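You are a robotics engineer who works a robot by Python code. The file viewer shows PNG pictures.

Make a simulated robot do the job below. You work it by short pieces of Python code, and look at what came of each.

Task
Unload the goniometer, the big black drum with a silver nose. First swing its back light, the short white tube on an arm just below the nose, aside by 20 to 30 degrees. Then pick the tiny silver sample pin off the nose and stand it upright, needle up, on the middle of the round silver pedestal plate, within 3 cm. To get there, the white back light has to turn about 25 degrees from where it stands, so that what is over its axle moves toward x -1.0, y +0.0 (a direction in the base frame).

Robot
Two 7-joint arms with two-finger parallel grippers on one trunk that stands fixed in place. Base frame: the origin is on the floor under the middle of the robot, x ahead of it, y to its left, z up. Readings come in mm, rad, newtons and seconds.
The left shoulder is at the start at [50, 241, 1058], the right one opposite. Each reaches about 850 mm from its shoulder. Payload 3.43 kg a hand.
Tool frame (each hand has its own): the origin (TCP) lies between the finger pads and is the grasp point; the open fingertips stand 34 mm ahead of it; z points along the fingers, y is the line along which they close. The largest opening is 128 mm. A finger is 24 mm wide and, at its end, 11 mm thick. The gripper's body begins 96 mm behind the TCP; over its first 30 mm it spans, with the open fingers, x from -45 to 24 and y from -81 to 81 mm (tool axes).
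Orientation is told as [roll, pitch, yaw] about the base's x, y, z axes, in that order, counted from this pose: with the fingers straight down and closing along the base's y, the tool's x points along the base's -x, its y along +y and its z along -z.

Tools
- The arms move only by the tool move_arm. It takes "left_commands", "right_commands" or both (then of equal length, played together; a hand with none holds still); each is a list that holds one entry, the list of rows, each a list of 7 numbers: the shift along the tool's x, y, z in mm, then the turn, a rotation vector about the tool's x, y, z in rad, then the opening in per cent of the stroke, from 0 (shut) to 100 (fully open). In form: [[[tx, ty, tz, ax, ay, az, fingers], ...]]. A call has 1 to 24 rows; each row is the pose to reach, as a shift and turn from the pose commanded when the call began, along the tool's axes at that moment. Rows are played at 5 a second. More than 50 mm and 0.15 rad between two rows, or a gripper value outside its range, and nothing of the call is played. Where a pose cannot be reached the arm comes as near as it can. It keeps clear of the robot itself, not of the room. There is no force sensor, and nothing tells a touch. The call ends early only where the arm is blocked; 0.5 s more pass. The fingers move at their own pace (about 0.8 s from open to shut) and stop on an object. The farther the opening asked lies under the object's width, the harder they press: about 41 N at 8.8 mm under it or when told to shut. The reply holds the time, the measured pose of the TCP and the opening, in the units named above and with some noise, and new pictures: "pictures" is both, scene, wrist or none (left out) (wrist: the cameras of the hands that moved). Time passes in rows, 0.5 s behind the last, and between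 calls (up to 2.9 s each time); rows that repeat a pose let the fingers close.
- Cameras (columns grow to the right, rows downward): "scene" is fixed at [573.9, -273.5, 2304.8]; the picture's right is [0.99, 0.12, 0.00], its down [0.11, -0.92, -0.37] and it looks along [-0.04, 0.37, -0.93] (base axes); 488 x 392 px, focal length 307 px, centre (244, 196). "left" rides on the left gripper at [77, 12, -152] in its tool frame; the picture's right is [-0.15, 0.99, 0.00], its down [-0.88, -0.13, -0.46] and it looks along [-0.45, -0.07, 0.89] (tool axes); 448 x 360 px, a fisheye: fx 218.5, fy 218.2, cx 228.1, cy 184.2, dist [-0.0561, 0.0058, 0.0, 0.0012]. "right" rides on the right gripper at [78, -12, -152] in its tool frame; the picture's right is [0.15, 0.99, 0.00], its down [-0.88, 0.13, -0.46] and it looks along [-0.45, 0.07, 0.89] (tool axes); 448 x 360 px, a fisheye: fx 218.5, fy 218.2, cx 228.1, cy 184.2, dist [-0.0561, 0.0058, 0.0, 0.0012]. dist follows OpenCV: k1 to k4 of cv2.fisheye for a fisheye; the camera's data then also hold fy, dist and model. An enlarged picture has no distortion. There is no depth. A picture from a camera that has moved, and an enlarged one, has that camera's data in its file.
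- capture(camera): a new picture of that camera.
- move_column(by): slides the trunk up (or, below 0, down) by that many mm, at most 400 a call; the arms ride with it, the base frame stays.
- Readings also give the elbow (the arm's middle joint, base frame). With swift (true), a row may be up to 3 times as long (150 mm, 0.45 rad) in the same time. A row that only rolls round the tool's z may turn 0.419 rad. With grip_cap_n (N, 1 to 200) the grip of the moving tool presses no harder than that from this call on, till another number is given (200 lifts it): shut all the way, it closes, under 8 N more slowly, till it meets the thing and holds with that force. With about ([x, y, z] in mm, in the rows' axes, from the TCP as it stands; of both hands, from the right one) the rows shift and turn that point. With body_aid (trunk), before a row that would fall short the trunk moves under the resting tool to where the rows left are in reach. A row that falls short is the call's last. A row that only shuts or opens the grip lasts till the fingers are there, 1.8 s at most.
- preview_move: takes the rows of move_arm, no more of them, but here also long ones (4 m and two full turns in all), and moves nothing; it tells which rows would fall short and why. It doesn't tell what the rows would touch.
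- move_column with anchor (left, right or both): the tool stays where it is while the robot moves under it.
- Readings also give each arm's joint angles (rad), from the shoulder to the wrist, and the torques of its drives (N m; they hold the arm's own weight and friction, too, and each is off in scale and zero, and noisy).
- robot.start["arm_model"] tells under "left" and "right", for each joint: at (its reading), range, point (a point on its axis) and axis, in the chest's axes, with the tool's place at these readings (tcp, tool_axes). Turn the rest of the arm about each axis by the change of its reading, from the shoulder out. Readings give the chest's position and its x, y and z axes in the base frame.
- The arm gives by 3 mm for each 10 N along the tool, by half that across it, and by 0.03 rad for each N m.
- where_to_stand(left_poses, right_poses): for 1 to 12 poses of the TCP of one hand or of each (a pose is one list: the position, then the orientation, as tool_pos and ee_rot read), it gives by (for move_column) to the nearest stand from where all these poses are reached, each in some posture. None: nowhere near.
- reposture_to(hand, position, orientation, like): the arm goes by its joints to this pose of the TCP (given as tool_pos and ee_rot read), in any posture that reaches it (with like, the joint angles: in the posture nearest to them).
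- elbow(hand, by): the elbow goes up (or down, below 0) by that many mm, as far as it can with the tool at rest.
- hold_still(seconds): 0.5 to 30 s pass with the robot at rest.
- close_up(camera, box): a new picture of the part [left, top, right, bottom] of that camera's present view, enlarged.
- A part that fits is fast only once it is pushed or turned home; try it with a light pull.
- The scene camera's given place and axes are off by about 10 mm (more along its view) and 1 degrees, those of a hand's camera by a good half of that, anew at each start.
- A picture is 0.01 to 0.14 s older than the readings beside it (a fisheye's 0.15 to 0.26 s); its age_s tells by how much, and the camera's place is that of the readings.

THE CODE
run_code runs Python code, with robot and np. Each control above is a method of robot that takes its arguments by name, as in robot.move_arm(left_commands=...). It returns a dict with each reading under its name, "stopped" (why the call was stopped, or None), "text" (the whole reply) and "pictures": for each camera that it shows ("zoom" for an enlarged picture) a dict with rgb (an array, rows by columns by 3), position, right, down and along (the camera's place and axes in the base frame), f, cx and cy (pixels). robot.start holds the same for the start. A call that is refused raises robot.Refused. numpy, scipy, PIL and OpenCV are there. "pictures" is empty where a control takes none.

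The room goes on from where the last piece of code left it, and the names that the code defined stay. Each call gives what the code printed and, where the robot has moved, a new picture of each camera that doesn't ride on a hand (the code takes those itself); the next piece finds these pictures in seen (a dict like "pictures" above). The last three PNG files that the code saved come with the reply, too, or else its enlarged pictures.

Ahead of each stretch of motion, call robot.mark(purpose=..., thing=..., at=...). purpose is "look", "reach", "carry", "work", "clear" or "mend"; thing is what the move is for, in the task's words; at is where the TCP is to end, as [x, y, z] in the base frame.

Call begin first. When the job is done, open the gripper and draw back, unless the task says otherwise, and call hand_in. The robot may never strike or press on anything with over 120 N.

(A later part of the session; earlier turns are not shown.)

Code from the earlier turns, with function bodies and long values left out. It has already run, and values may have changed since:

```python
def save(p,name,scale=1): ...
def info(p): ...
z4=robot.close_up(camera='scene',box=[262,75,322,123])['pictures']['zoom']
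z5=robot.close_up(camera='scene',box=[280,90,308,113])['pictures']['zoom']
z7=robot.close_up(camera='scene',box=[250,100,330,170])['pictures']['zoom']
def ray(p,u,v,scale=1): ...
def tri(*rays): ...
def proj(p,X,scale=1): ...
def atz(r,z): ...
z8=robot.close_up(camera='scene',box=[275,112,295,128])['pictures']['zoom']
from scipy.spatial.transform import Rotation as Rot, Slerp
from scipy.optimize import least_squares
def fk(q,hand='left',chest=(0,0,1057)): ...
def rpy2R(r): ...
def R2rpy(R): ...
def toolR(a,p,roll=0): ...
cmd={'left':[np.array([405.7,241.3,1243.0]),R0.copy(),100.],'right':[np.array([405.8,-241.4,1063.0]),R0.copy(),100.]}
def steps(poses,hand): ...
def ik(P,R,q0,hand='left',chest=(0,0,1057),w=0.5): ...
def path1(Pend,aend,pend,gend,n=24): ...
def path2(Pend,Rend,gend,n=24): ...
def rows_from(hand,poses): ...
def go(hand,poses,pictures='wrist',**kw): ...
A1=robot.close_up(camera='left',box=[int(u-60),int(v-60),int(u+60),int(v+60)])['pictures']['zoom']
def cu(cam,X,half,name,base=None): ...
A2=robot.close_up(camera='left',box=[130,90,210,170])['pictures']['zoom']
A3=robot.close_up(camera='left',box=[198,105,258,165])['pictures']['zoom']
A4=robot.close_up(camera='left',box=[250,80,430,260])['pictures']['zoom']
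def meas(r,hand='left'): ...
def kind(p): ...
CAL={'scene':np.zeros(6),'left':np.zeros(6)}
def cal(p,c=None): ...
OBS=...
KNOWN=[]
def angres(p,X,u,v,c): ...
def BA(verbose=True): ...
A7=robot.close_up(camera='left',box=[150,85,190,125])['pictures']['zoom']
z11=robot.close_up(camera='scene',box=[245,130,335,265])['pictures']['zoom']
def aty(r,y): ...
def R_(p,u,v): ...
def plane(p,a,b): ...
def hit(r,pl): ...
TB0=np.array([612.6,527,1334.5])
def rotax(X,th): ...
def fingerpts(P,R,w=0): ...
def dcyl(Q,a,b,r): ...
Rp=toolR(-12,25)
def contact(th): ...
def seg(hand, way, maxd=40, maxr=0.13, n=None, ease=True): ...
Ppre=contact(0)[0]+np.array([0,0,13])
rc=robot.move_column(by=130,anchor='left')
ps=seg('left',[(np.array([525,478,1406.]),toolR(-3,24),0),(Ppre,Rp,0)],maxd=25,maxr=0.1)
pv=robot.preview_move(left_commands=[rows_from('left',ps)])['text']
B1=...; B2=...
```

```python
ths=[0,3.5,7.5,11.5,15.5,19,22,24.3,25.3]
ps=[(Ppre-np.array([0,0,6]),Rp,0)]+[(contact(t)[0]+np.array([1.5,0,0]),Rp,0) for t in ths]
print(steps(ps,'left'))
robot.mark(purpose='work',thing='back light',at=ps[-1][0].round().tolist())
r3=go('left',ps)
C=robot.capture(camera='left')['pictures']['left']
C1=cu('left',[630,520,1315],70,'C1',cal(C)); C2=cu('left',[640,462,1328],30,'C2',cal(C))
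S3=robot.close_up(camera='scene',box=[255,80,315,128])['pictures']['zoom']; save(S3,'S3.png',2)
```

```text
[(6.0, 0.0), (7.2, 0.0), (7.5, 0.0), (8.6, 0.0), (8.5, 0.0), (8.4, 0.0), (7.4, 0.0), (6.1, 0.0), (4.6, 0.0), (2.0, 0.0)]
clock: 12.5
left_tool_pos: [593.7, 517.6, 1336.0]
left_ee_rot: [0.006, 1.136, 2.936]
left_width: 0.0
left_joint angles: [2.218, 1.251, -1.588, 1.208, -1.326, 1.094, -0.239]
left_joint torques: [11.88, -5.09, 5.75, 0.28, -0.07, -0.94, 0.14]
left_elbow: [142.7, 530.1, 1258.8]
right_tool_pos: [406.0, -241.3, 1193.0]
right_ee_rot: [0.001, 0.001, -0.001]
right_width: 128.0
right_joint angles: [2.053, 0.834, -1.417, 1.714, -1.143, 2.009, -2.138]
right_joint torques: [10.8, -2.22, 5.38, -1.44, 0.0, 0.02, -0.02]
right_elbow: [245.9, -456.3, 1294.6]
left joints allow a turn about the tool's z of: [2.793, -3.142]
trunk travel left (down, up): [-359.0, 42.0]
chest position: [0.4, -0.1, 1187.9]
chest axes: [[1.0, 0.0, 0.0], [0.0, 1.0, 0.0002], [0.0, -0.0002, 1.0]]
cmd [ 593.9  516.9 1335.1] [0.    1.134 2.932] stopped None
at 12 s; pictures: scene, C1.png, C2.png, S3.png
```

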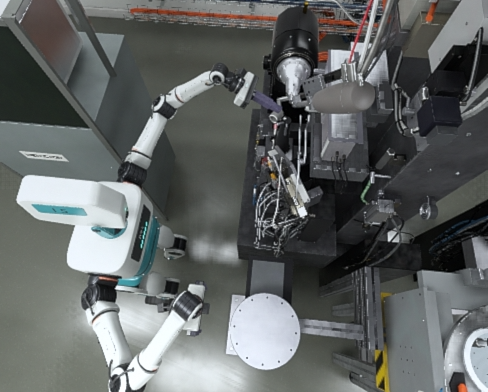

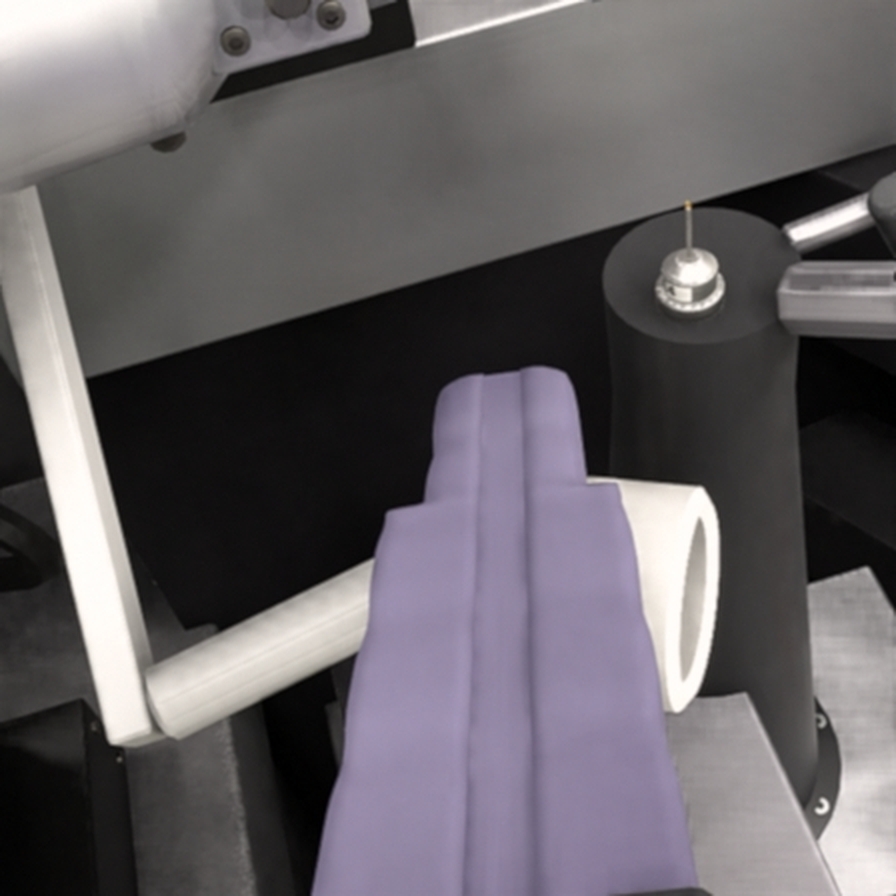

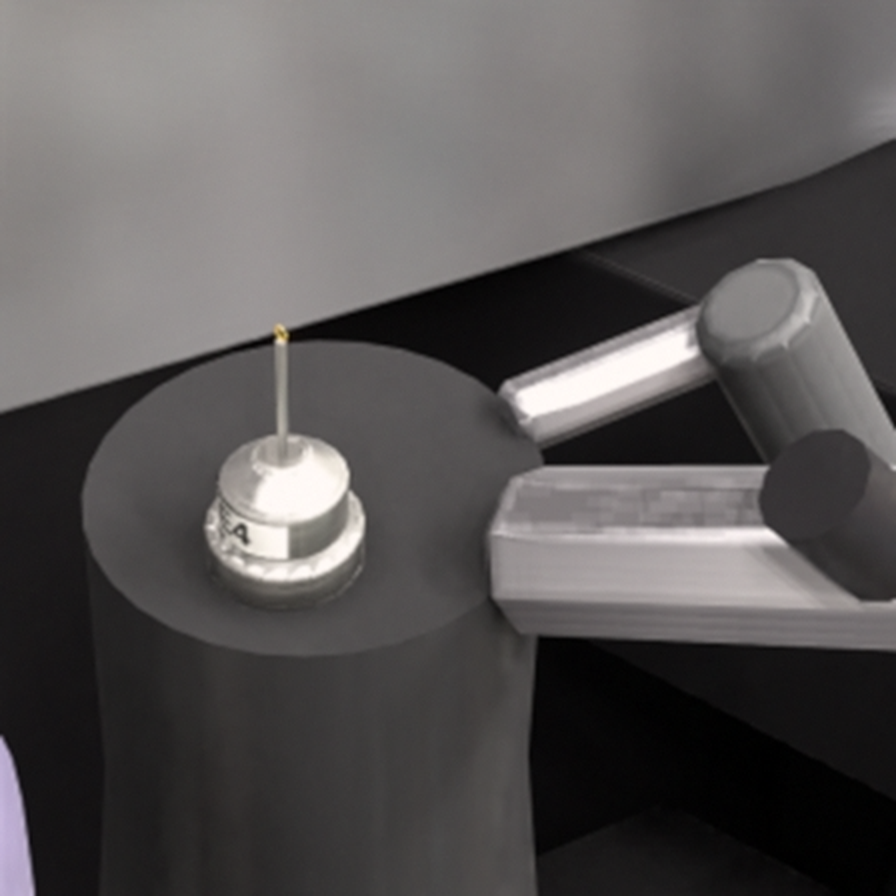

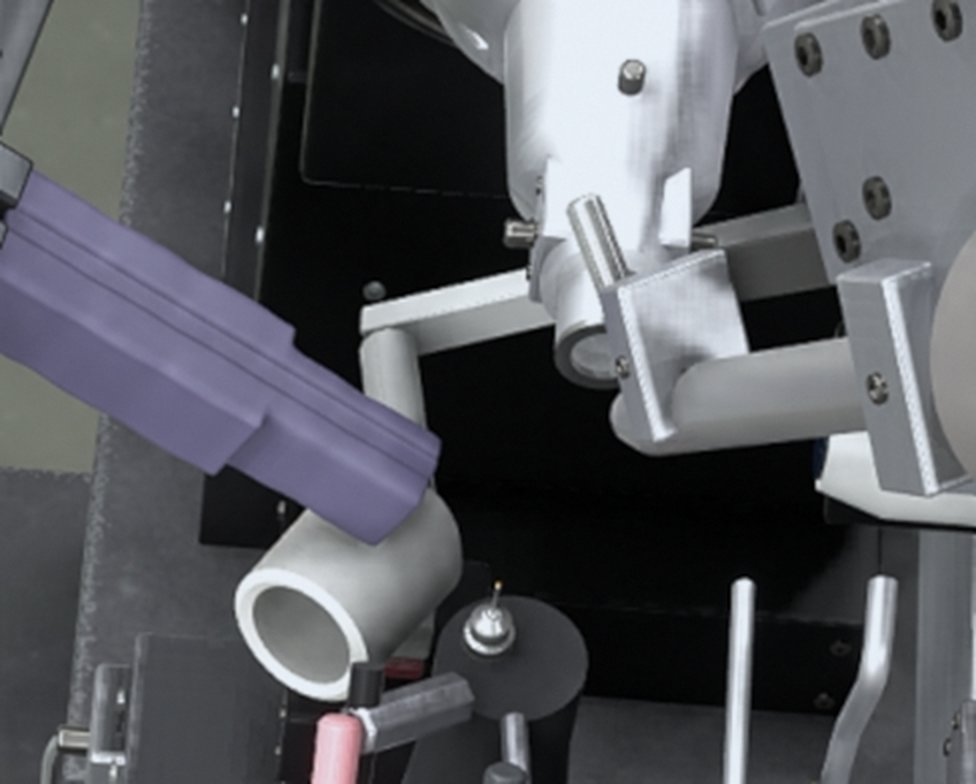

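```python
OBS['tip'].append((C2,281,332)); OBS['pinneck'].append((C2,283,455)); OBS['blackrod'].append((C2,814,484)); OBS['handle'].append((C2,752,300)); OBS['disc'].append((C2,314,497))
OBS['s3'].append((C1,235,41)); OBS['s4'].append((C1,331,14)); OBS['hexA']=[(z8,421,429),(B2,455,368),(C2,545,465)]
OBS['hexB']=[(B2,420,432),(C2,500,530)]
OBS['armcorner2']=[(S3,362,305),(C1,108,742)]
OBS['mouth2']=[(S3,301,634),(C1,694,598)]
def vkey(p): return tuple(np.round(np.array(p['position'])/8).astype(int)) if kind(p)=='left' else None
VIEWS=[]; VC={}
def vid(p):
    if kind(p)=='scene': return None
    for i,v in enumerate(VIEWS):
        if np.linalg.norm(v-np.array(p['position']))<3: return i
    VIEWS.append(np.array(p['position'])); return len(VIEWS)-1
def cal(p,c=None):
    if c is None:
        c=CAL[kind(p)].copy()
        if kind(p)=='left': c=c+VC.get(vid(p),np.zeros(6))
    R=np.array([p['right'],p['down'],p['along']],float).T
    U,_,Vt=np.linalg.svd(R); R=U@Vt
    R2=R@Rot.from_rotvec(c[:3]).as_matrix()
    q={k:v for k,v in p.items() if k!='rgb'}; q['position']=np.array(p['position'])+R@c[3:]; q['right'],q['down'],q['along']=R2.T
    return q
def camdir(p,u,v):
    q=dict(p); q['right'],q['down'],q['along']=np.eye(3); return ray(q,u,v,2)[1]
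def camR(p):
    R=np.array([p['right'],p['down'],p['along']],float).T; U,_,Vt=np.linalg.svd(R); return U@Vt
def BA(verbose=True):
    names=list(OBS); X0=[tri(*[ray(cal(p),u,v,2) for p,u,v in OBS[n]])[0] for n in names]
    O=[(i,None,p,u,v) for i,n in enumerate(names) for p,u,v in OBS[n]]+[(-1,X,p,u,v) for X,p,u,v in KNOWN]
    idx=np.array([o[0] for o in O]); XK=np.array([o[1] if o[1] is not None else np.zeros(3) for o in O])
    D=np.array([camdir(*o[2:]) for o in O]); RR=np.array([camR(o[2]) for o in O]); PP=np.array([o[2]['position'] for o in O],float)
    V=np.array([-1 if vid(o[2]) is None else vid(o[2]) for o in O]); nv=len(VIEWS)
    sig=np.where(V<0,np.where(idx<0,0.0010,0.0004),np.where(idx<0,0.003,0.0015))
    def res(x):
        vc=x[12:12+6*nv].reshape(nv,6); X=np.where(idx[:,None]>=0,x[12+6*nv:].reshape(-1,3)[idx],XK)
        c=np.where(V[:,None]<0,x[:6],x[6:12]+vc[V]*(idx[:,None]>=0))
        e=np.einsum('nji,nj->ni',RR,X-PP)-c[:,3:]; e=Rot.from_rotvec(c[:,:3]).inv().apply(e); dist=np.linalg.norm(e,axis=1)
        return np.cross(D,e/dist[:,None]),dist,vc
    def f(x):
        r,_,vc=res(x)
        return np.r_[x[:3]/0.012,x[3:6]/np.array([7,7,15]),x[6:9]/0.007,x[9:12]/4,(vc/np.array([.003,.003,.003,.7,.7,.7])).ravel(),(r/sig[:,None]).ravel()]
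    s=least_squares(f,np.r_[CAL['scene'],CAL['left'],np.zeros(6*nv),np.ravel(X0)],loss='soft_l1',f_scale=2,x_scale='jac')
    CAL['scene'],CAL['left']=s.x[:6],s.x[6:12]; r,dist,vc=res(s.x)
    for i in range(nv): VC[i]=vc[i]
    out={n:s.x[12+6*nv+3*i:15+6*nv+3*i] for i,n in enumerate(names)}; err=np.linalg.norm(r,axis=1)*dist
    if verbose:
        print({k:v.round(4).tolist() for k,v in CAL.items()}); print(vc.round(4))
        for i,n in enumerate(names): print(n,out[n].round(1),err[idx==i].round(1))
        print(err[idx<0].round(1))
    return out
PT=BA()
ya=PT['armcorner'][1]
for pic,pts in ((z4,[(230,241),(690,274)]),(S3,[(362,305),(805,203)]),(A2,[(157,532),(415,197)])):
    a,b=[aty(R_(pic,*uv),ya) for uv in pts]; print(a,b,np.degrees(np.arctan2(b[2]-a[2],b[0]-a[0])).round(1))
for k in ('armcorner','mouth'):
    print(k,np.linalg.norm(PT[k]-PT[k+'2']))
```

```text
{'scene': [0.0086, 0.0009, 0.02, -5.4126, -9.4113, -4.5009], 'left': [-0.0065, 0.0004, 0.0015, -2.1705, -5.0642, -6.4779]}
[[-2.0000e-03  2.2000e-03 -1.6000e-03  2.6410e-01  7.2200e-02  1.4370e-01]
 [-4.0000e-04 -4.0000e-04  7.3000e-03  1.9800e-02 -8.3100e-02 -1.0124e+00]
 [-2.3000e-03 -1.0000e-04 -2.5000e-03  4.9700e-02  6.4990e-01  1.8200e-02]
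 [-2.0000e-04  1.8000e-03 -2.0000e-04  4.0760e-01  2.0780e-01  9.5500e-02]]
tip [ 644.8  471.8 1341.6] [0.1 0.7 0.3 0.1 0.1]
mouth [ 594.2  488.7 1350.8] [0.2 0.4 0.2 0.1]
nose [ 659.   492.8 1398.7] [0.2 0.2]
rod [ 700.2  470.7 1350.9] [0.9 0.5 0.2 0.7]
wblock [ 628.3  528.3 1258.4] [0.5 0.9 1. ]
armcorner [ 601.   591.7 1344. ] [0.3 0.2 0.2]
topscrew [ 660.6  548.6 1427.3] [0.2 0.2 0.1]
sidescrew [ 637.2  525.8 1398.4] [0.2 0.1 0.1]
pink [ 610.8  434.7 1335.5] [0.5 0.4 0. ]
blackrod [ 615.8  445.6 1341.5] [0.5 0.2 0.1 0.2]
handle [ 650.9  430.9 1325.4] [0.6 0.3 0.2 0.4]
disc [ 650.6  467.4 1319.5] [0.4 0.1 0.1 0.2]
pinneck [ 644.8  471.9 1330.4] [0.3 0.2 0.1 0.2]
h0 [ 642.6 -171.7 1028.5] [0.2 0.5 0.7]
h1 [ 702.2 -186.9 1027.8] [0.1 0.6]
h2 [ 745.4 -230.6 1027.8] [0.1 0.3]
h3 [ 761.6 -290.  1027.8] [0.1 0.5]
h4 [ 745.  -348.9 1027.2] [0.  0.9 1.5]
h5 [ 701.5 -392.3 1029.1] [0.1 0.2 0.8]
h6 [ 642.3 -408.9 1026.1] [0. 0.]
h8 [ 539.7 -349.3 1027.5] [0.1 0.6]
h9 [ 524.1 -290.2 1027.7] [0.2 0.8]
h10 [ 539.7 -230.2 1028.7] [0.1 0.3 0.2]
h11 [ 583.  -187.5 1028.2] [0.2 0.3 0.6]
s1 [ 643.   534.  1405.2] [0.2 0.1]
s2 [ 643.1  521.1 1405.1] [0.1 0. ]
s3 [ 642.9  534.  1391.3] [0.1 0.  0.1]
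s4 [ 642.9  521.1 1391.4] [0.2 0.  0.1]
hexA [ 636.8  454.7 1329.9] [0.1 0.7 0.4]
hexB [ 634.2  459.1 1326.9] [0.1 0. ]
armcorner2 [ 610.1  591.9 1292. ] [0.2 0.1]
mouth2 [ 601.2  488.1 1294.4] [0.1 0. ]
[1.5 0.6 1.6 0.8 1.5 0.4 0.5]
[ 600.7  591.7 1343.6] [ 712.4  591.7 1344.5] 0.5
[ 610.   591.7 1292. ] [ 713.3  591.7 1341. ] 25.4
[ 601.3  591.7 1343.8] [ 711.1  591.7 1343.9] 0.1
armcorner 52.78555120075623
mouth 56.8372290909407
at 12 s; pictures: none, as the robot has not moved
```

```python
for b,c in [((455,368),(535,466)),((430,382),(512,478)),((412,432),(492,535)),((413,480),(491,595)),((435,503),(520,630))]:
    print(tri(R_(B2,*b),R_(C2,*c)))
pls=[plane(z8,(421,429),(215,505)),plane(z8,(455,520),(250,590)),plane(B2,(455,368),(790,408)),plane(B2,(435,503),(775,555)),plane(C2,(545,465),(765,466)),plane(C2,(520,632),(895,650))]
def fh(x):
    a=np.array([634,x[0],x[1]]);b=np.array([612,x[2],x[3]])
    return np.array([[abs((q-o)@n)-x[4] for q in (a,b)] for o,n in pls]).ravel()
s=least_squares(fh,[453,1324,440,1328,6]); print(s.x.round(1),s.fun.round(1))
HX=s.x
# pin dimensions
o=R_(C2,283,455)[0]; dist=np.linalg.norm(PT['pinneck']-o)
for nm,a,b in (('flange',(206,530),(366,525)),('body',(218,487),(350,482)),('disc',(82,500),(545,480))):
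    print(nm,np.linalg.norm(R_(C2,*a)[1]-R_(C2,*b)[1])*(dist+3))
pin=PT['pinneck'][:2]
for zz in np.arange(1319,1333,1.):
    d=(o[:2]-pin)/np.linalg.norm(o[:2]-pin)
    print(zz,proj(cal(C2),np.r_[pin+d*6.2,zz],2).round(),proj(cal(C2),np.r_[pin+d*5,zz],2).round())
C3=cu('left',[645,472,1328],12,'C3',cal(C))
C4=cu('left',[650,470,1410],60,'C4',cal(C))
C5=cu('left',[620,445,1328],36,'C5',cal(C))
```

```text
(array([ 641.7,  452.8, 1324.6]), [0.2, 0.2])
(array([ 639.6,  455.8, 1326.3]), [0.0, 0.0])
(array([ 635.6,  459.1, 1325.3]), [0.1, 0.1])
(array([ 632.9,  460.1, 1321.9]), [0.0, 0.0])
(array([ 632.6,  457.9, 1317.7]), [0.1, 0.1])
[ 451.2 1321.9  431.9 1332.8    6. ] [-0.3 -0.7 -0.3 -0.7  0.2  0.3  0.3  0.2  0.3  0.2  0.2  0.3]
flange 11.914983015722848
body 9.80807555975591
disc 34.230745854181016
1319.0 [285. 623.] [285. 611.]
1320.0 [285. 613.] [285. 602.]
1321.0 [285. 604.] [285. 592.]
1322.0 [285. 594.] [285. 583.]
1323.0 [285. 584.] [284. 573.]
1324.0 [284. 575.] [284. 563.]
1325.0 [284. 565.] [284. 553.]
1326.0 [284. 555.] [284. 544.]
1327.0 [284. 545.] [284. 534.]
1328.0 [284. 535.] [283. 524.]
1329.0 [283. 525.] [283. 513.]
1330.0 [283. 515.] [283. 503.]
1331.0 [283. 504.] [283. 493.]
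1332.0 [283. 494.] [283. 483.]
at 12 s; pictures: C3.png, C4.png, C5.png
```

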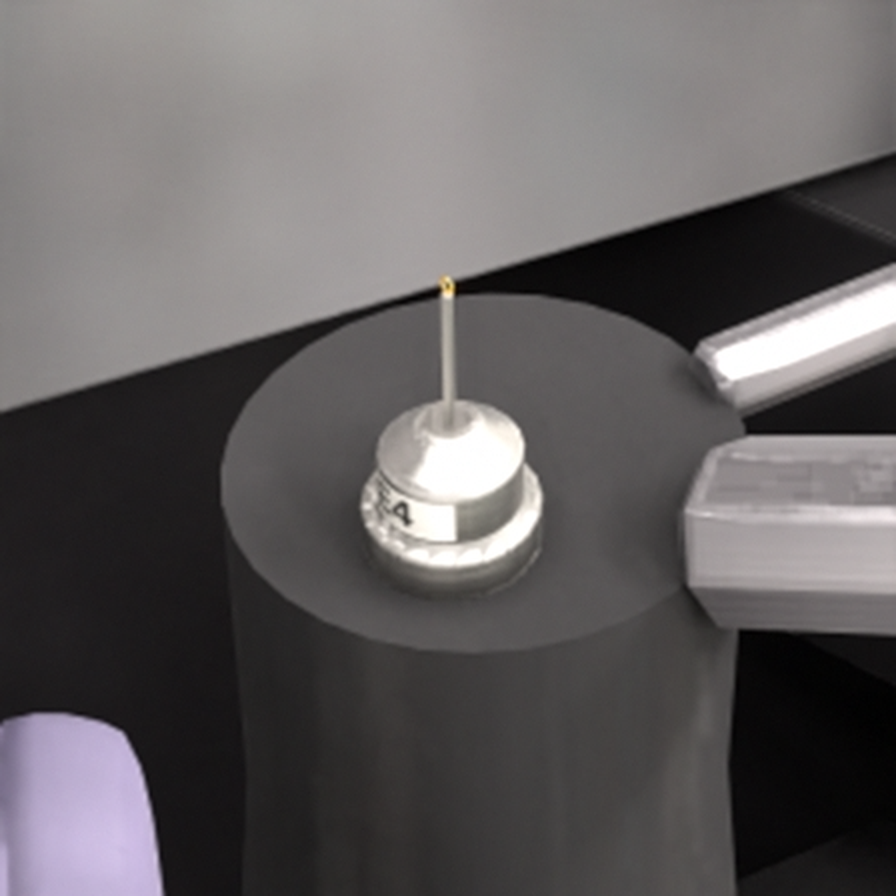

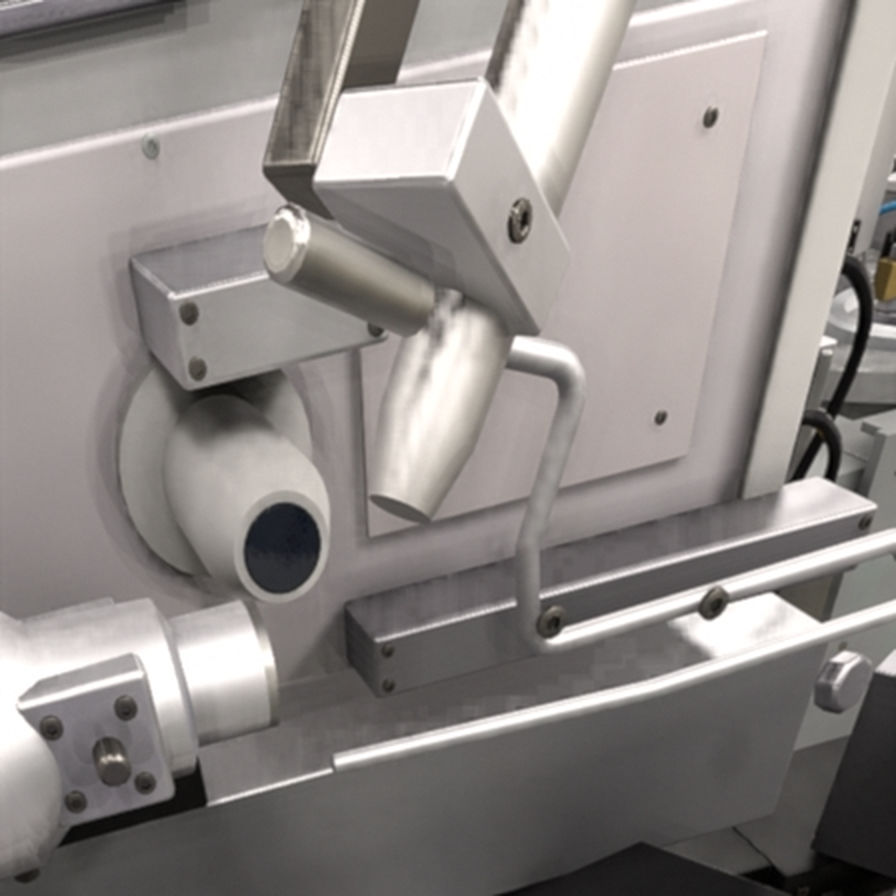

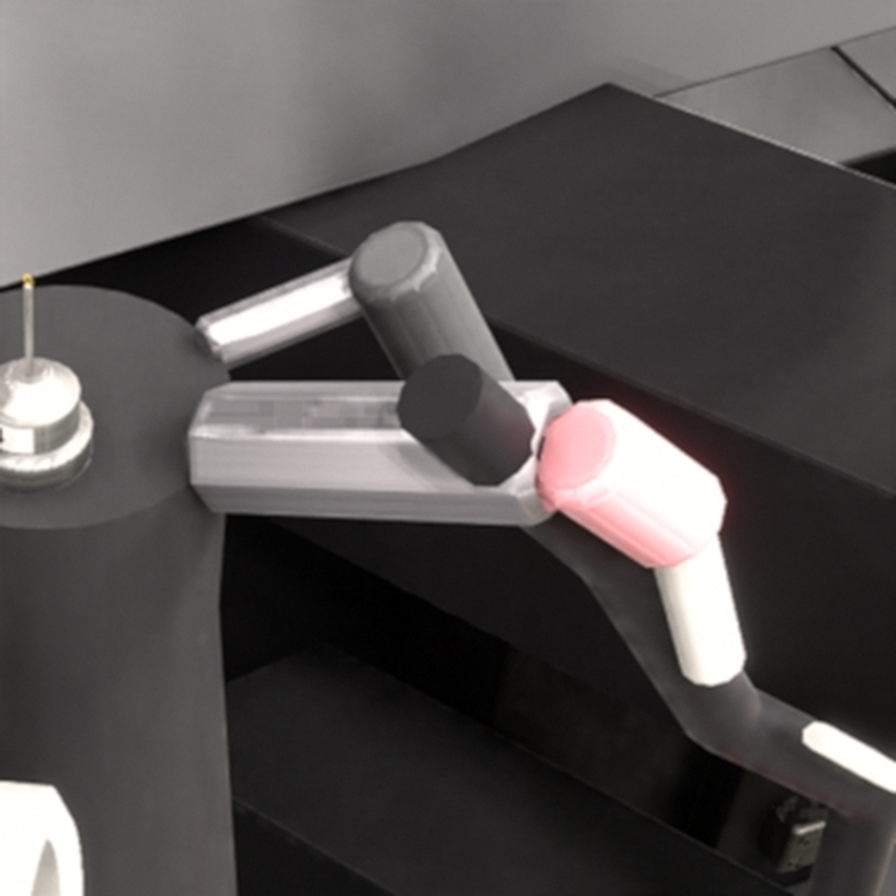

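```python
print(tri(R_(B2,790,408),R_(C5,556,381)),tri(R_(B2,775,555),R_(C5,530,524)),tri(R_(z8,243,545),R_(B2,790,482),R_(C5,548,452)),tri(R_(z8,447,473),R_(B2,438,437),R_(C2,518,548)))
print('nozzle tip',tri(R_(C4,400,508),R_(A1,497,130)),'stub',tri(R_(C4,282,245),R_(z5,385,100)),'block',tri(R_(C4,445,185),R_(z5,463,270)),tri(R_(C4,532,333),R_(z5,535,567)))
print('stub2',tri(R_(C2,520,415),R_(z8,540,515),R_(B2,440,310)))
PIN=np.array([644.8,471.9,1320.0])
hexa,hexb=np.array([637.6,455.7,1321.2]),np.array([613,437.5,1328.])
OB={'hex':(hexa,hexb,6.0),'blk':(np.array([615.8,445.6,1341.5]),np.array([615,438,1328.]),4.2),'pink':(np.array([610.8,434.7,1335.5]),np.array([610,420,1325.]),5.5),
'stub':(np.array([651,451,1321.]),np.array([651,432,1322.]),3),'handle':(np.array([651,431,1325.4]),np.array([651,415,1300.]),5),
'nose':(np.array([659,493,1398.5]),np.array([659,512,1398.5]),10.5),'nose2':(np.array([659,512,1398.5]),np.array([659,585,1398.5]),27),'cone':(np.array([659,585,1398.5]),np.array([659,640,1398.5]),60),
'tube':(rotax(TB0,25)+[2,0,0],PT['mouth2'],19.3),'noz':(np.array([661,463,1412.]),np.array([675,440,1470.]),10)}
def boxpts(xs,ys,zs):
    g=np.array(np.meshgrid(xs,ys,zs)).reshape(3,-1).T; return g
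def handpts(w):
    L=[]
    for s in (1,-1):
        L.append(boxpts(np.linspace(-12,12,13),s*(w/2+np.linspace(0,11,7)),np.arange(34,-6,-1.)))
        L.append(boxpts(np.linspace(-12,12,7),s*(w/2+np.linspace(0,18,7)),np.arange(-6,-96,-2.)))
    L.append(boxpts(np.linspace(-45,26,8),np.linspace(-85,85,25),np.linspace(-96,-170,8)))
    L.append(boxpts(np.linspace(30,105,6),np.linspace(-25,45,6),np.linspace(-140,-200,6)))
    return np.vstack(L)
def grasp(a,p,s=0.7,h=1.2,pin=None):
    pin=PIN if pin is None else pin
    R=toolR(a,p); c=pin+np.array([s*np.cos(np.radians(a)),s*np.sin(np.radians(a)),h])
    return c-R@np.array([-12,0,34]),R
HP=handpts(18)
for p in (25,30,35,40,45,50):
    row=[]
    for a in (-40,-30,-20,-10,0,10,20,35,50):
        P,R=grasp(a,p); Q=P+HP@R.T
        d={k:dcyl(Q,*v).min() for k,v in OB.items()}; k=min(d,key=d.get)
        row.append('%d:%.1f%s'%(a,d[k],k[:3]))
    print(p,*row)
```

```text
(array([ 618.5,  432.7, 1336.4]), [0.0, 0.0]) (array([ 611.5,  436.7, 1326.6]), [0.4, 0.4]) (array([ 615.5,  434.3, 1331.4]), [1.1, 0.9, 0.2]) (array([ 639.8,  455.5, 1319.2]), [1.5, 1.0, 0.5])
nozzle tip (array([ 671.2,  461.6, 1413.2]), [0.5, 0.5]) stub (array([ 648.6,  485.7, 1455.3]), [0.2, 0.2]) block (array([ 657.3,  460.6, 1456.9]), [1.4, 1.4]) (array([ 669.1,  439.8, 1435.4]), [1.1, 1.1])
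stub2 (array([ 651.8,  449.9, 1320.8]), [0.3, 0.7, 0.3])
25 -40:-19.6con -30:-3.5hex -20:-3.7hex -10:-3.5hex 0:-2.2hex 10:-2.1blk 20:-2.6blk 35:-1.0blk 50:-0.2blk
30 -40:-18.2con -30:-3.9con -20:-3.7hex -10:-3.0hex 0:-1.5hex 10:-1.5blk 20:-0.7blk 35:0.6blk 50:2.9blk
35 -40:-18.0con -30:-5.4con -20:-3.7hex -10:-2.5hex 0:-0.9hex 10:0.5hex 20:1.1stu 35:2.0stu 50:4.8stu
40 -40:-18.3con -30:-5.5con -20:-3.5hex -10:-2.0hex 0:-0.3hex 10:1.1stu 20:1.2stu 35:2.6stu 50:5.7stu
45 -40:-18.1con -30:-6.2con -20:-3.2hex -10:-1.6hex 0:0.1hex 10:1.2stu 20:1.3stu 35:3.1stu 50:6.6stu
50 -40:-17.6con -30:-6.2con -20:-2.9hex -10:-1.2hex 0:0.7hex 10:1.2stu 20:1.4stu 35:3.6stu 50:7.4stu
at 12 s; pictures: none, as the robot has not moved
```

```python
OB['hex']=(np.array([638,455.7,1320.8]),np.array([615.3,434.5,1331.4]),6.0)
OB['noz']=(np.array([671,461.6,1413.]),np.array([700,430,1520.]),10); OB['nblock']=(np.array([660,455,1452.]),np.array([680,450,1452.]),18); OB['nstub']=(np.array([648.6,485.7,1455.3]),np.array([668,455,1440.]),5)
OB['pin']=(PIN,PIN+[0,0,9],6.0); OB['needle']=(PIN,PIN+[0,0,22],0.6); OB['disc']=(np.array([650.6,467.4,1320.]),np.array([650.6,467.4,1250.]),17.2)
GA,GP=47,39
Pg,Rg=grasp(GA,GP); print(Pg)
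def clear(P,R,g,skip=()):
    Q=P+handpts(g*1.28)@R.T
    d={k:round(float(dcyl(Q,*v).min()),1) for k,v in OB.items() if k not in skip}
    return sorted(d.items(),key=lambda x:x[1])[:4]
print(clear(Pg,Rg,15.5),clear(Pg,Rg,8,('pin',)))
Ppg=Pg+np.array([-12*np.cos(np.radians(GA)),-12*np.sin(np.radians(GA)),30])
way=[(cmd['left'][0]+np.array([-3,-2,32]),toolR(-8,26),5),(np.array([598,480,1385.]),toolR(18,32),12),(Ppg,Rg,15.5)]
ps=seg('left',way,maxd=22,maxr=0.11)
q=np.array(r3['left_joint angles']); ch=(0,0,1187)
for (P,R,g),st in zip(ps,steps(ps,'left')):
    q,e=ik(P,R,q,chest=ch); print(P.round(),st,clear(P,R,g),q.round(2),round(e,1))
print(robot.preview_move(left_commands=[rows_from('left',ps)])['text'])
PLATE=np.array([642.6,-290,1028.])
for nm,P,R in [('g',Pg,Rg),('back',np.array([560,390,1450.]),toolR(35,GP)),('mid',np.array([540,150,1440.]),toolR(0,GP)),('mid2',np.array([590,-150,1280.]),toolR(-35,GP)),('plate',*grasp(-42,GP,pin=PLATE))]:
    q,e=ik(P,R,q,chest=ch); print(nm,P.round(),q.round(2),round(e,1),fk(q,chest=ch)[2][3].round(),fk(q,chest=ch)[2][5].round())
```

```text
[ 632.40732733  458.61048559 1351.92264483]
[('disc', 1.2), ('pin', 3.9), ('stub', 4.9), ('hex', 6.1)] [('disc', 1.2), ('needle', 4.5), ('hex', 5.5), ('stub', 5.8)]
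[ 592.  517. 1349.] (13.8, 0.025) [('tube', 11.8), ('disc', 29.9), ('pin', 30.4), ('needle', 32.1)] [ 2.25  1.22 -1.59  1.19 -1.36  1.13 -0.2 ] 0.0
[ 591.  516. 1363.] (14.1, 0.03) [('nose2', 23.0), ('tube', 25.1), ('pin', 35.1), ('disc', 35.1)] [ 2.28  1.19 -1.59  1.17 -1.4   1.16 -0.15] 0.0
[ 591.  514. 1370.] (7.4, 0.057) [('nose2', 18.2), ('tube', 32.0), ('nose', 35.5), ('pin', 36.4)] [ 2.31  1.17 -1.61  1.19 -1.47  1.17 -0.07] 0.0
[ 592.  509. 1375.] (7.1, 0.086) [('nose2', 15.4), ('nose', 32.0), ('needle', 35.1), ('pin', 35.8)] [ 2.34  1.15 -1.63  1.22 -1.56  1.2   0.07] 0.0
[ 593.  501. 1380.] (8.8, 0.092) [('nose2', 12.8), ('nose', 28.1), ('needle', 31.9), ('pin', 34.3)] [ 2.36  1.11 -1.66  1.26 -1.65  1.23  0.22] 0.0
[ 595.  493. 1383.] (9.7, 0.096) [('nose2', 11.6), ('nose', 25.4), ('needle', 28.2), ('pin', 32.9)] [ 2.38  1.06 -1.68  1.28 -1.73  1.28  0.36] 0.0
[ 597.  484. 1385.] (9.1, 0.098) [('nose2', 12.1), ('nose', 24.2), ('needle', 25.5), ('blk', 29.6)] [ 2.4   1.01 -1.71  1.28 -1.8   1.33  0.48] 0.0
[ 599.  477. 1385.] (7.2, 0.098) [('nose2', 13.9), ('needle', 23.4), ('nose', 24.6), ('blk', 26.3)] [ 2.4   0.95 -1.74  1.27 -1.85  1.39  0.6 ] 0.0
[ 603.  471. 1385.] (6.9, 0.096) [('nose2', 15.8), ('needle', 21.6), ('blk', 24.3), ('nose', 25.0)] [ 2.4   0.88 -1.76  1.24 -1.89  1.44  0.69] 0.0
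[ 607.  465. 1385.] (7.0, 0.092) [('nose2', 17.8), ('needle', 19.8), ('blk', 23.4), ('nose', 25.4)] [ 2.39  0.81 -1.78  1.18 -1.91  1.49  0.77] 0.0
[ 611.  460. 1384.] (6.8, 0.086) [('needle', 18.0), ('nose2', 19.9), ('blk', 23.8), ('nose', 25.1)] [ 2.38  0.74 -1.8   1.11 -1.93  1.53  0.83] 0.0
[ 616.  456. 1384.] (6.4, 0.078) [('needle', 16.7), ('nose2', 22.1), ('blk', 24.0), ('nose', 25.2)] [ 2.37  0.67 -1.81  1.04 -1.94  1.57  0.88] 0.0
[ 620.  453. 1383.] (5.7, 0.068) [('needle', 16.5), ('nose2', 24.2), ('blk', 24.3), ('pin', 24.5)] [ 2.35  0.6  -1.83  0.95 -1.95  1.6   0.91] 0.0
[ 624.  450. 1382.] (4.8, 0.056) [('needle', 17.1), ('pin', 24.0), ('hex', 24.7), ('blk', 24.8)] [ 2.33  0.55 -1.84  0.87 -1.95  1.62  0.92] 0.0
every row is in reach
g [ 632.  459. 1352.] [ 2.3   0.6  -1.85  0.95 -1.97  1.59  0.98] 0.0 [ 253.  401. 1360.] [ 507.  324. 1500.]
back [ 560.  390. 1450.] [ 2.51  0.59 -1.74  1.05 -1.84  1.75  0.83] 0.0 [ 212.  397. 1401.] [ 410.  285. 1598.]
mid [ 540.  150. 1440.] [ 2.46  0.45 -1.52  1.28 -1.59  1.62  0.83] 0.0 [ 231.  358. 1411.] [ 357.  150. 1588.]
mid2 [ 590. -150. 1280.] [ 2.08 -0.02 -1.5   1.1  -1.64  1.1   0.65] 0.0 [ 320.  216. 1339.] [ 440.  -45. 1428.]
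plate [ 629. -278. 1060.] [ 1.62 -0.4  -1.57  0.66 -1.9   0.76  0.49] 4.3 [ 327.  102. 1200.] [ 490. -151. 1207.]
at 12 s; pictures: scene
```

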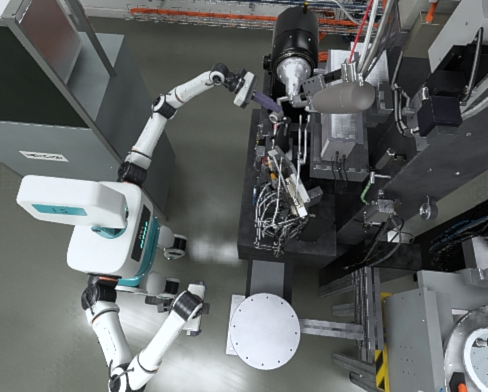

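```python
for p in (32,35,37,39):
    row=[]
    for a in (-42,-50,-58,-66,-74):
        P,R=grasp(a,p,pin=PLATE); q0=np.array([1.62,-0.35,-1.57,0.66,-1.9,0.76,0.49])
        q,e=ik(P,R,q0,chest=(0,0,1187),w=0.05); row.append('%d: e%.1f q2 %.2f q4 %.2f'%(a,e,q[1],q[3]))
    print(p,row)
    Pq,Rq=grasp(50,p); Q=Pq+handpts(19)@Rq.T; print('   ',{k:round(float(dcyl(Q,*OB[k]).min()),1) for k in ('hex','blk','pink','stub')})
for p in (35,39):
    P,R=grasp(-55,p,pin=PLATE)
    print(p,robot.where_to_stand(left_poses=[[*map(float,P),*map(float,R2rpy(R))]])['text'])
```

```text
32 ['-42: e0.0 q2 -0.32 q4 0.83', '-50: e0.0 q2 -0.28 q4 0.80', '-58: e0.0 q2 -0.28 q4 0.71', '-66: e0.0 q2 -0.35 q4 0.51', '-74: e8.3 q2 -0.40 q4 0.28']
    {'hex': 4.7, 'blk': 4.4, 'pink': 13.9, 'stub': 4.1}
35 ['-42: e0.0 q2 -0.36 q4 0.75', '-50: e0.0 q2 -0.33 q4 0.72', '-58: e0.0 q2 -0.34 q4 0.61', '-66: e0.4 q2 -0.40 q4 0.38', '-74: e13.8 q2 -0.40 q4 0.30']
    {'hex': 5.5, 'blk': 6.4, 'pink': 16.3, 'stub': 4.7}
37 ['-42: e0.0 q2 -0.39 q4 0.68', '-50: e0.0 q2 -0.36 q4 0.65', '-58: e0.0 q2 -0.38 q4 0.53', '-66: e5.2 q2 -0.40 q4 0.39', '-74: e17.9 q2 -0.40 q4 0.31']
    {'hex': 6.0, 'blk': 7.7, 'pink': 17.9, 'stub': 5.1}
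39 ['-42: e4.3 q2 -0.40 q4 0.66', '-50: e0.6 q2 -0.40 q4 0.57', '-58: e2.7 q2 -0.40 q4 0.48', '-66: e10.2 q2 -0.40 q4 0.40', '-74: e22.1 q2 -0.40 q4 0.33']
    {'hex': 6.5, 'blk': 9.0, 'pink': 19.5, 'stub': 5.5}
35 by: None
39 by: None
at 12 s; pictures: scene
```

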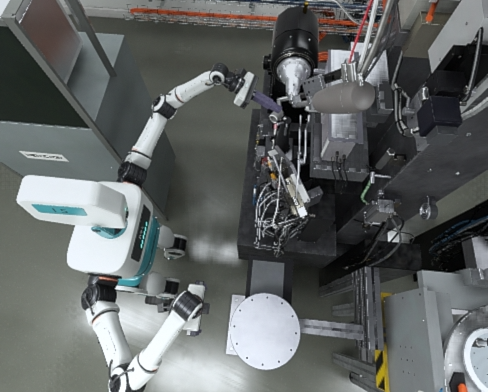

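```python
for p in (22,26,30,33):
    row=[]
    for a in (-40,-48,-56,-64):
        P,R=grasp(a,p,pin=PLATE)
        row.append((a,robot.where_to_stand(left_poses=[[*map(float,P),*map(float,R2rpy(R))]])['text']))
    print(p,row)
for p in (26,32,35):
    P,R=grasp(-52,p,pin=PLATE)
    w=[(np.array([560,390,1450.]),toolR(20,p),10),(np.array([560,150,1440.]),toolR(-10,p),10),(np.array([600,-150,1280.]),toolR(-45,p),10),(P+[0,0,40],R,10),(P,R,10)]
    print(p,robot.preview_move(left_commands=[rows_from('left',w)])['text'])
```

```text
22 [(-40, 'by: 0.0'), (-48, 'by: 0.0'), (-56, 'by: 0.0'), (-64, 'by: 0.0')]
26 [(-40, 'by: 0.0'), (-48, 'by: 0.0'), (-56, 'by: 0.0'), (-64, 'by: None')]
30 [(-40, 'by: 0.0'), (-48, 'by: 0.0'), (-56, 'by: 0.0'), (-64, 'by: None')]
33 [(-40, 'by: None'), (-48, 'by: None'), (-56, 'by: None'), (-64, 'by: None')]
26 every row is in reach
32 every row is in reach
35 left hand would fall short: row 4, 5 (row 4: the arm would meet the robot's body; short by 7.0 mm and 0.0 rad; no clear posture reaches the last pose from here; it does with the tool turned by [-0.087, -0.192, 0.157] rad about the base axes; with body_aid the robot looks for a place from which the rows are in reach)
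at 12 s; pictures: scene
```

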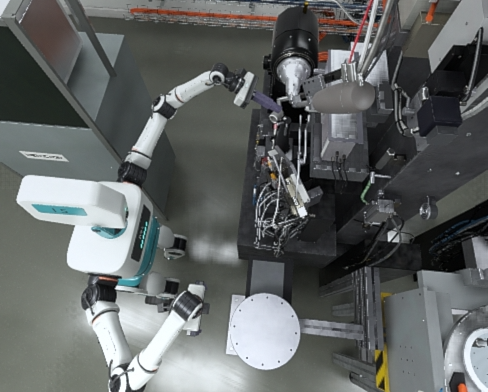

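```python
C6=robot.close_up(camera='left',box=[300,70,420,230])['pictures']['zoom']; save(C6,'C6.png',2)
S4=robot.close_up(camera='scene',box=[255,140,325,225])['pictures']['zoom']; save(S4,'S4.png',2)
print('bar start',tri(R_(z7,295,612),R_(A4,203,397)),'cable end',tri(R_(z7,395,655),R_(A4,195,385)),'ridge1',tri(R_(z7,345,510),R_(A4,70,445)),'ridge2',tri(R_(z7,520,715),R_(A4,265,323)))
print('rod end',tri(R_(z11,527,396),R_(A4,490,322)),'block',tri(R_(z11,596,405),R_(A4,437,310)),'loop',tri(R_(z11,405,565),R_(A4,635,515)))
for p in (29,30,31):
  for a in (45,50,55,60,65):
    o=[]
    for w in (19,10):
        Pq,Rq=grasp(a,p,1.0,1.3); Q=Pq+handpts(w)@Rq.T; o.append({k:round(float(dcyl(Q,*OB[k]).min()),1) for k in ('hex','blk','pink','stub')})
    print(p,a,*o)
```

```text
bar start (array([ 608.3,  299.8, 1340.7]), [1.7, 1.7]) cable end (array([ 642.7,  297.4, 1323.2]), [1.9, 1.9]) ridge1 (array([ 623.5,  366.6, 1294.2]), [0.2, 0.2]) ridge2 (array([ 679.6,  264.3, 1342.5]), [2.5, 2.5])
rod end (array([ 700.8,  141.6, 1327. ]), [1.3, 1.3]) block (array([ 744.4,  146.4, 1310.7]), [1.6, 1.6]) loop (array([ 638.5,   53.8, 1244.4]), [4.1, 4.1])
29 45 {'hex': 3.4, 'blk': 4.7, 'pink': 9.7, 'stub': 3.0} {'hex': 2.9, 'blk': 2.4, 'pink': 9.3, 'stub': 4.3}
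29 50 {'hex': 4.2, 'blk': 2.6, 'pink': 11.8, 'stub': 3.7} {'hex': 3.2, 'blk': 1.3, 'pink': 9.8, 'stub': 4.4}
29 55 {'hex': 5.1, 'blk': 1.3, 'pink': 10.7, 'stub': 4.6} {'hex': 3.5, 'blk': 0.4, 'pink': 9.5, 'stub': 4.7}
29 60 {'hex': 6.1, 'blk': 0.3, 'pink': 9.3, 'stub': 5.3} {'hex': 4.0, 'blk': 0.1, 'pink': 9.1, 'stub': 5.2}
29 65 {'hex': 6.6, 'blk': -0.1, 'pink': 8.7, 'stub': 5.9} {'hex': 4.6, 'blk': -0.0, 'pink': 8.8, 'stub': 5.9}
30 45 {'hex': 3.6, 'blk': 5.2, 'pink': 10.6, 'stub': 3.2} {'hex': 3.2, 'blk': 3.1, 'pink': 10.2, 'stub': 4.5}
30 50 {'hex': 4.4, 'blk': 3.3, 'pink': 12.6, 'stub': 4.0} {'hex': 3.4, 'blk': 1.9, 'pink': 10.7, 'stub': 4.6}
30 55 {'hex': 5.3, 'blk': 2.0, 'pink': 11.6, 'stub': 4.8} {'hex': 3.7, 'blk': 1.1, 'pink': 10.5, 'stub': 5.0}
30 60 {'hex': 6.4, 'blk': 1.0, 'pink': 10.2, 'stub': 5.5} {'hex': 4.2, 'blk': 0.8, 'pink': 10.1, 'stub': 5.5}
30 65 {'hex': 7.0, 'blk': 0.5, 'pink': 9.7, 'stub': 6.2} {'hex': 4.9, 'blk': 0.4, 'pink': 9.7, 'stub': 6.2}
31 45 {'hex': 3.9, 'blk': 5.8, 'pink': 11.4, 'stub': 3.3} {'hex': 3.5, 'blk': 3.6, 'pink': 11.1, 'stub': 4.6}
31 50 {'hex': 4.7, 'blk': 3.9, 'pink': 13.4, 'stub': 4.2} {'hex': 3.7, 'blk': 2.6, 'pink': 11.6, 'stub': 4.8}
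31 55 {'hex': 5.6, 'blk': 2.7, 'pink': 12.5, 'stub': 5.0} {'hex': 4.0, 'blk': 1.8, 'pink': 11.4, 'stub': 5.2}
31 60 {'hex': 6.6, 'blk': 1.7, 'pink': 11.1, 'stub': 5.8} {'hex': 4.5, 'blk': 1.5, 'pink': 11.0, 'stub': 5.8}
31 65 {'hex': 7.5, 'blk': 1.2, 'pink': 10.6, 'stub': 6.5} {'hex': 5.2, 'blk': 1.1, 'pink': 10.6, 'stub': 6.5}
at 12 s; pictures: C6.png, S4.png
```

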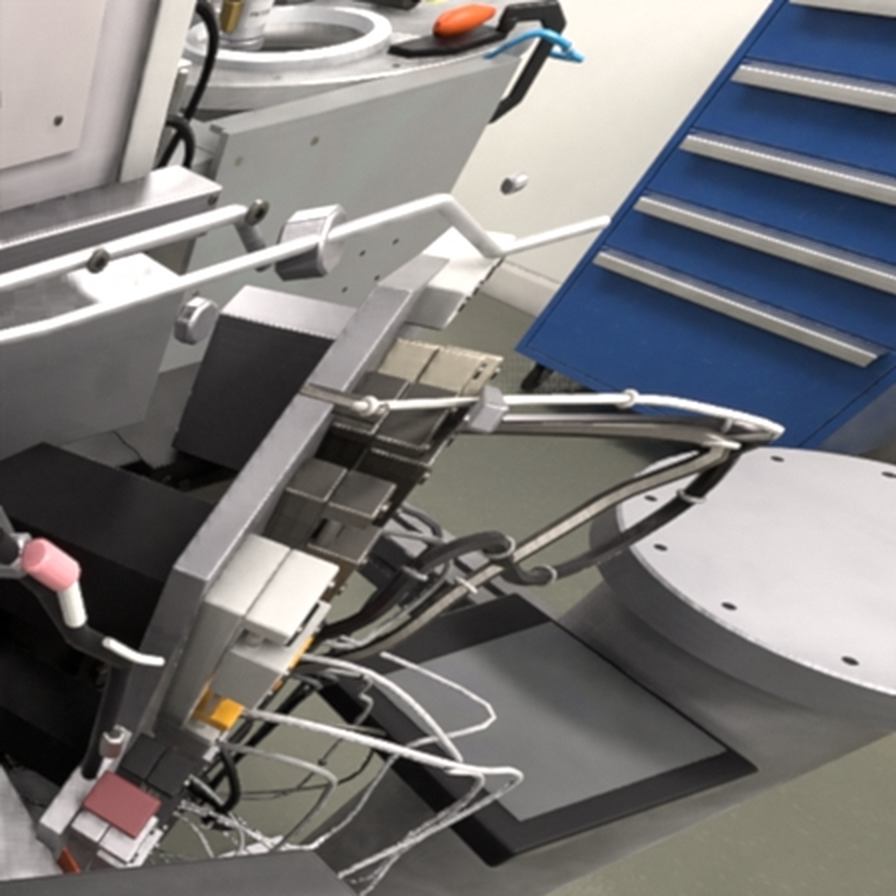

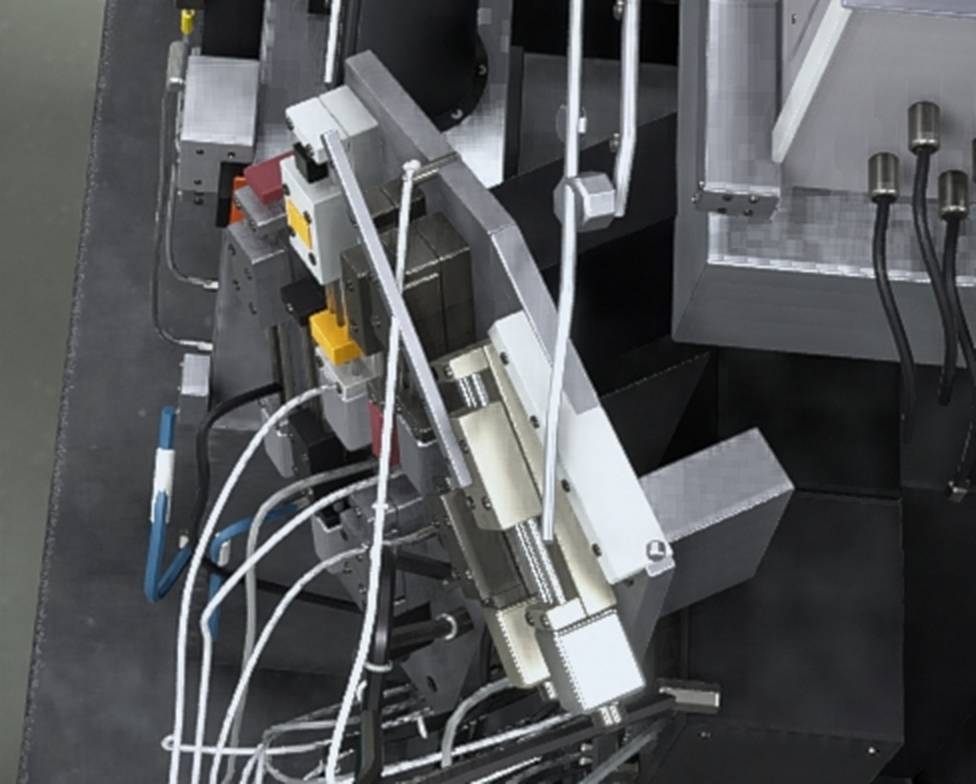

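```python
OB['bar']=(np.array([608,300,1341.]),np.array([665,170,1325.]),7); OB['ridge']=(np.array([623,366,1290.]),np.array([680,264,1338.]),10)
GA,GP=45,31
Pg,Rg=grasp(GA,GP,1.0,1.3)
Ppg=Pg+np.array([-9*np.cos(np.radians(GA)),-9*np.sin(np.radians(GA)),24])
way=[(cmd['left'][0]+np.array([-3,-2,28]),toolR(-9,25.5),4),(np.array([596,480,1377.]),toolR(16,28),12),(Ppg,Rg,15)]
ps=seg('left',way,maxd=22,maxr=0.125)
for (P,R,g),st in zip(ps,steps(ps,'left')): print(P.round(),st,clear(P,R,g))
pv=robot.preview_move(left_commands=[rows_from('left',ps)])['text']; print(pv)
if 'every row' in pv and min(clear(*p)[0][1] for p in ps)>7:
    robot.mark(purpose='reach',thing='sample pin',at=Pg.round().tolist())
    r4=go('left',ps)
    D=robot.capture(camera='left')['pictures']['left']
    D1=cu('left',PIN+[0,0,15],30,'D1',cal(D)); D2=cu('left',PIN+[-20,20,0],90,'D2',cal(D))
    S5=robot.close_up(camera='scene',box=[255,85,305,135])['pictures']['zoom']; save(S5,'S5.png',2)
```

```text
[ 592.  517. 1349.] (13.9, 0.021) [('tube', 12.0), ('disc', 30.0), ('pin', 30.6), ('needle', 32.2)]
[ 591.  515. 1362.] (13.0, 0.026) [('nose2', 23.7), ('tube', 24.3), ('pin', 34.6), ('disc', 34.6)]
[ 591.  512. 1367.] (6.4, 0.081) [('nose2', 20.0), ('tube', 29.7), ('pin', 34.3), ('needle', 34.6)]
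[ 592.  504. 1372.] (9.0, 0.101) [('nose2', 17.2), ('needle', 30.9), ('pin', 31.4), ('nose', 33.5)]
[ 593.  494. 1375.] (11.1, 0.107) [('nose2', 15.6), ('needle', 26.1), ('pin', 28.3), ('nose', 30.2)]
[ 595.  483. 1377.] (10.6, 0.11) [('nose2', 16.1), ('needle', 22.5), ('blk', 25.1), ('pin', 26.5)]
[ 598.  476. 1377.] (8.2, 0.11) [('nose2', 17.9), ('needle', 20.1), ('blk', 20.8), ('pin', 24.9)]
[ 602.  469. 1377.] (8.0, 0.107) [('needle', 17.6), ('blk', 18.4), ('nose2', 19.6), ('hex', 22.7)]
[ 607.  463. 1376.] (8.1, 0.101) [('needle', 14.8), ('blk', 17.5), ('nose2', 21.3), ('hex', 21.4)]
[ 613.  457. 1376.] (7.8, 0.092) [('needle', 12.2), ('blk', 18.1), ('pin', 19.8), ('hex', 21.2)]
[ 618.  453. 1374.] (7.0, 0.079) [('needle', 11.4), ('blk', 18.3), ('pin', 18.4), ('hex', 20.7)]
[ 623.  450. 1373.] (5.8, 0.064) [('needle', 12.3), ('pin', 17.5), ('blk', 19.4), ('hex', 20.0)]
every row is in reach
clock: 15.7
left_tool_pos: [621.7, 449.7, 1374.3]
left_ee_rot: [0.001, 1.032, -2.357]
left_width: 19.0
left_joint angles: [2.332, 0.681, -1.829, 1.162, -2.084, 1.576, 1.052]
left_joint torques: [16.12, -3.08, 5.22, -1.18, -0.97, -0.58, 0.12]
left_elbow: [237.2, 419.2, 1361.6]
right_tool_pos: [406.2, -241.3, 1193.0]
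right_ee_rot: [0.001, 0.001, -0.001]
right_width: 128.0
right_joint angles: [2.053, 0.834, -1.417, 1.714, -1.143, 2.009, -2.138]
right_joint torques: [10.42, -2.01, 5.81, -1.55, 0.02, -0.02, -0.02]
right_elbow: [245.9, -456.3, 1294.6]
left joints allow a turn about the tool's z of: [4.014, -2.094]
trunk travel left (down, up): [-359.0, 42.0]
chest position: [0.5, 0.0, 1188.0]
chest axes: [[1.0, 0.0, -0.0001], [0.0, 1.0, 0.0001], [0.0001, -0.0001, 1.0]]
cmd [ 622.9  450.  1373.1] [ 0.     1.03  -2.356] stopped None
at 16 s; pictures: scene, D1.png, D2.png, S5.png
```

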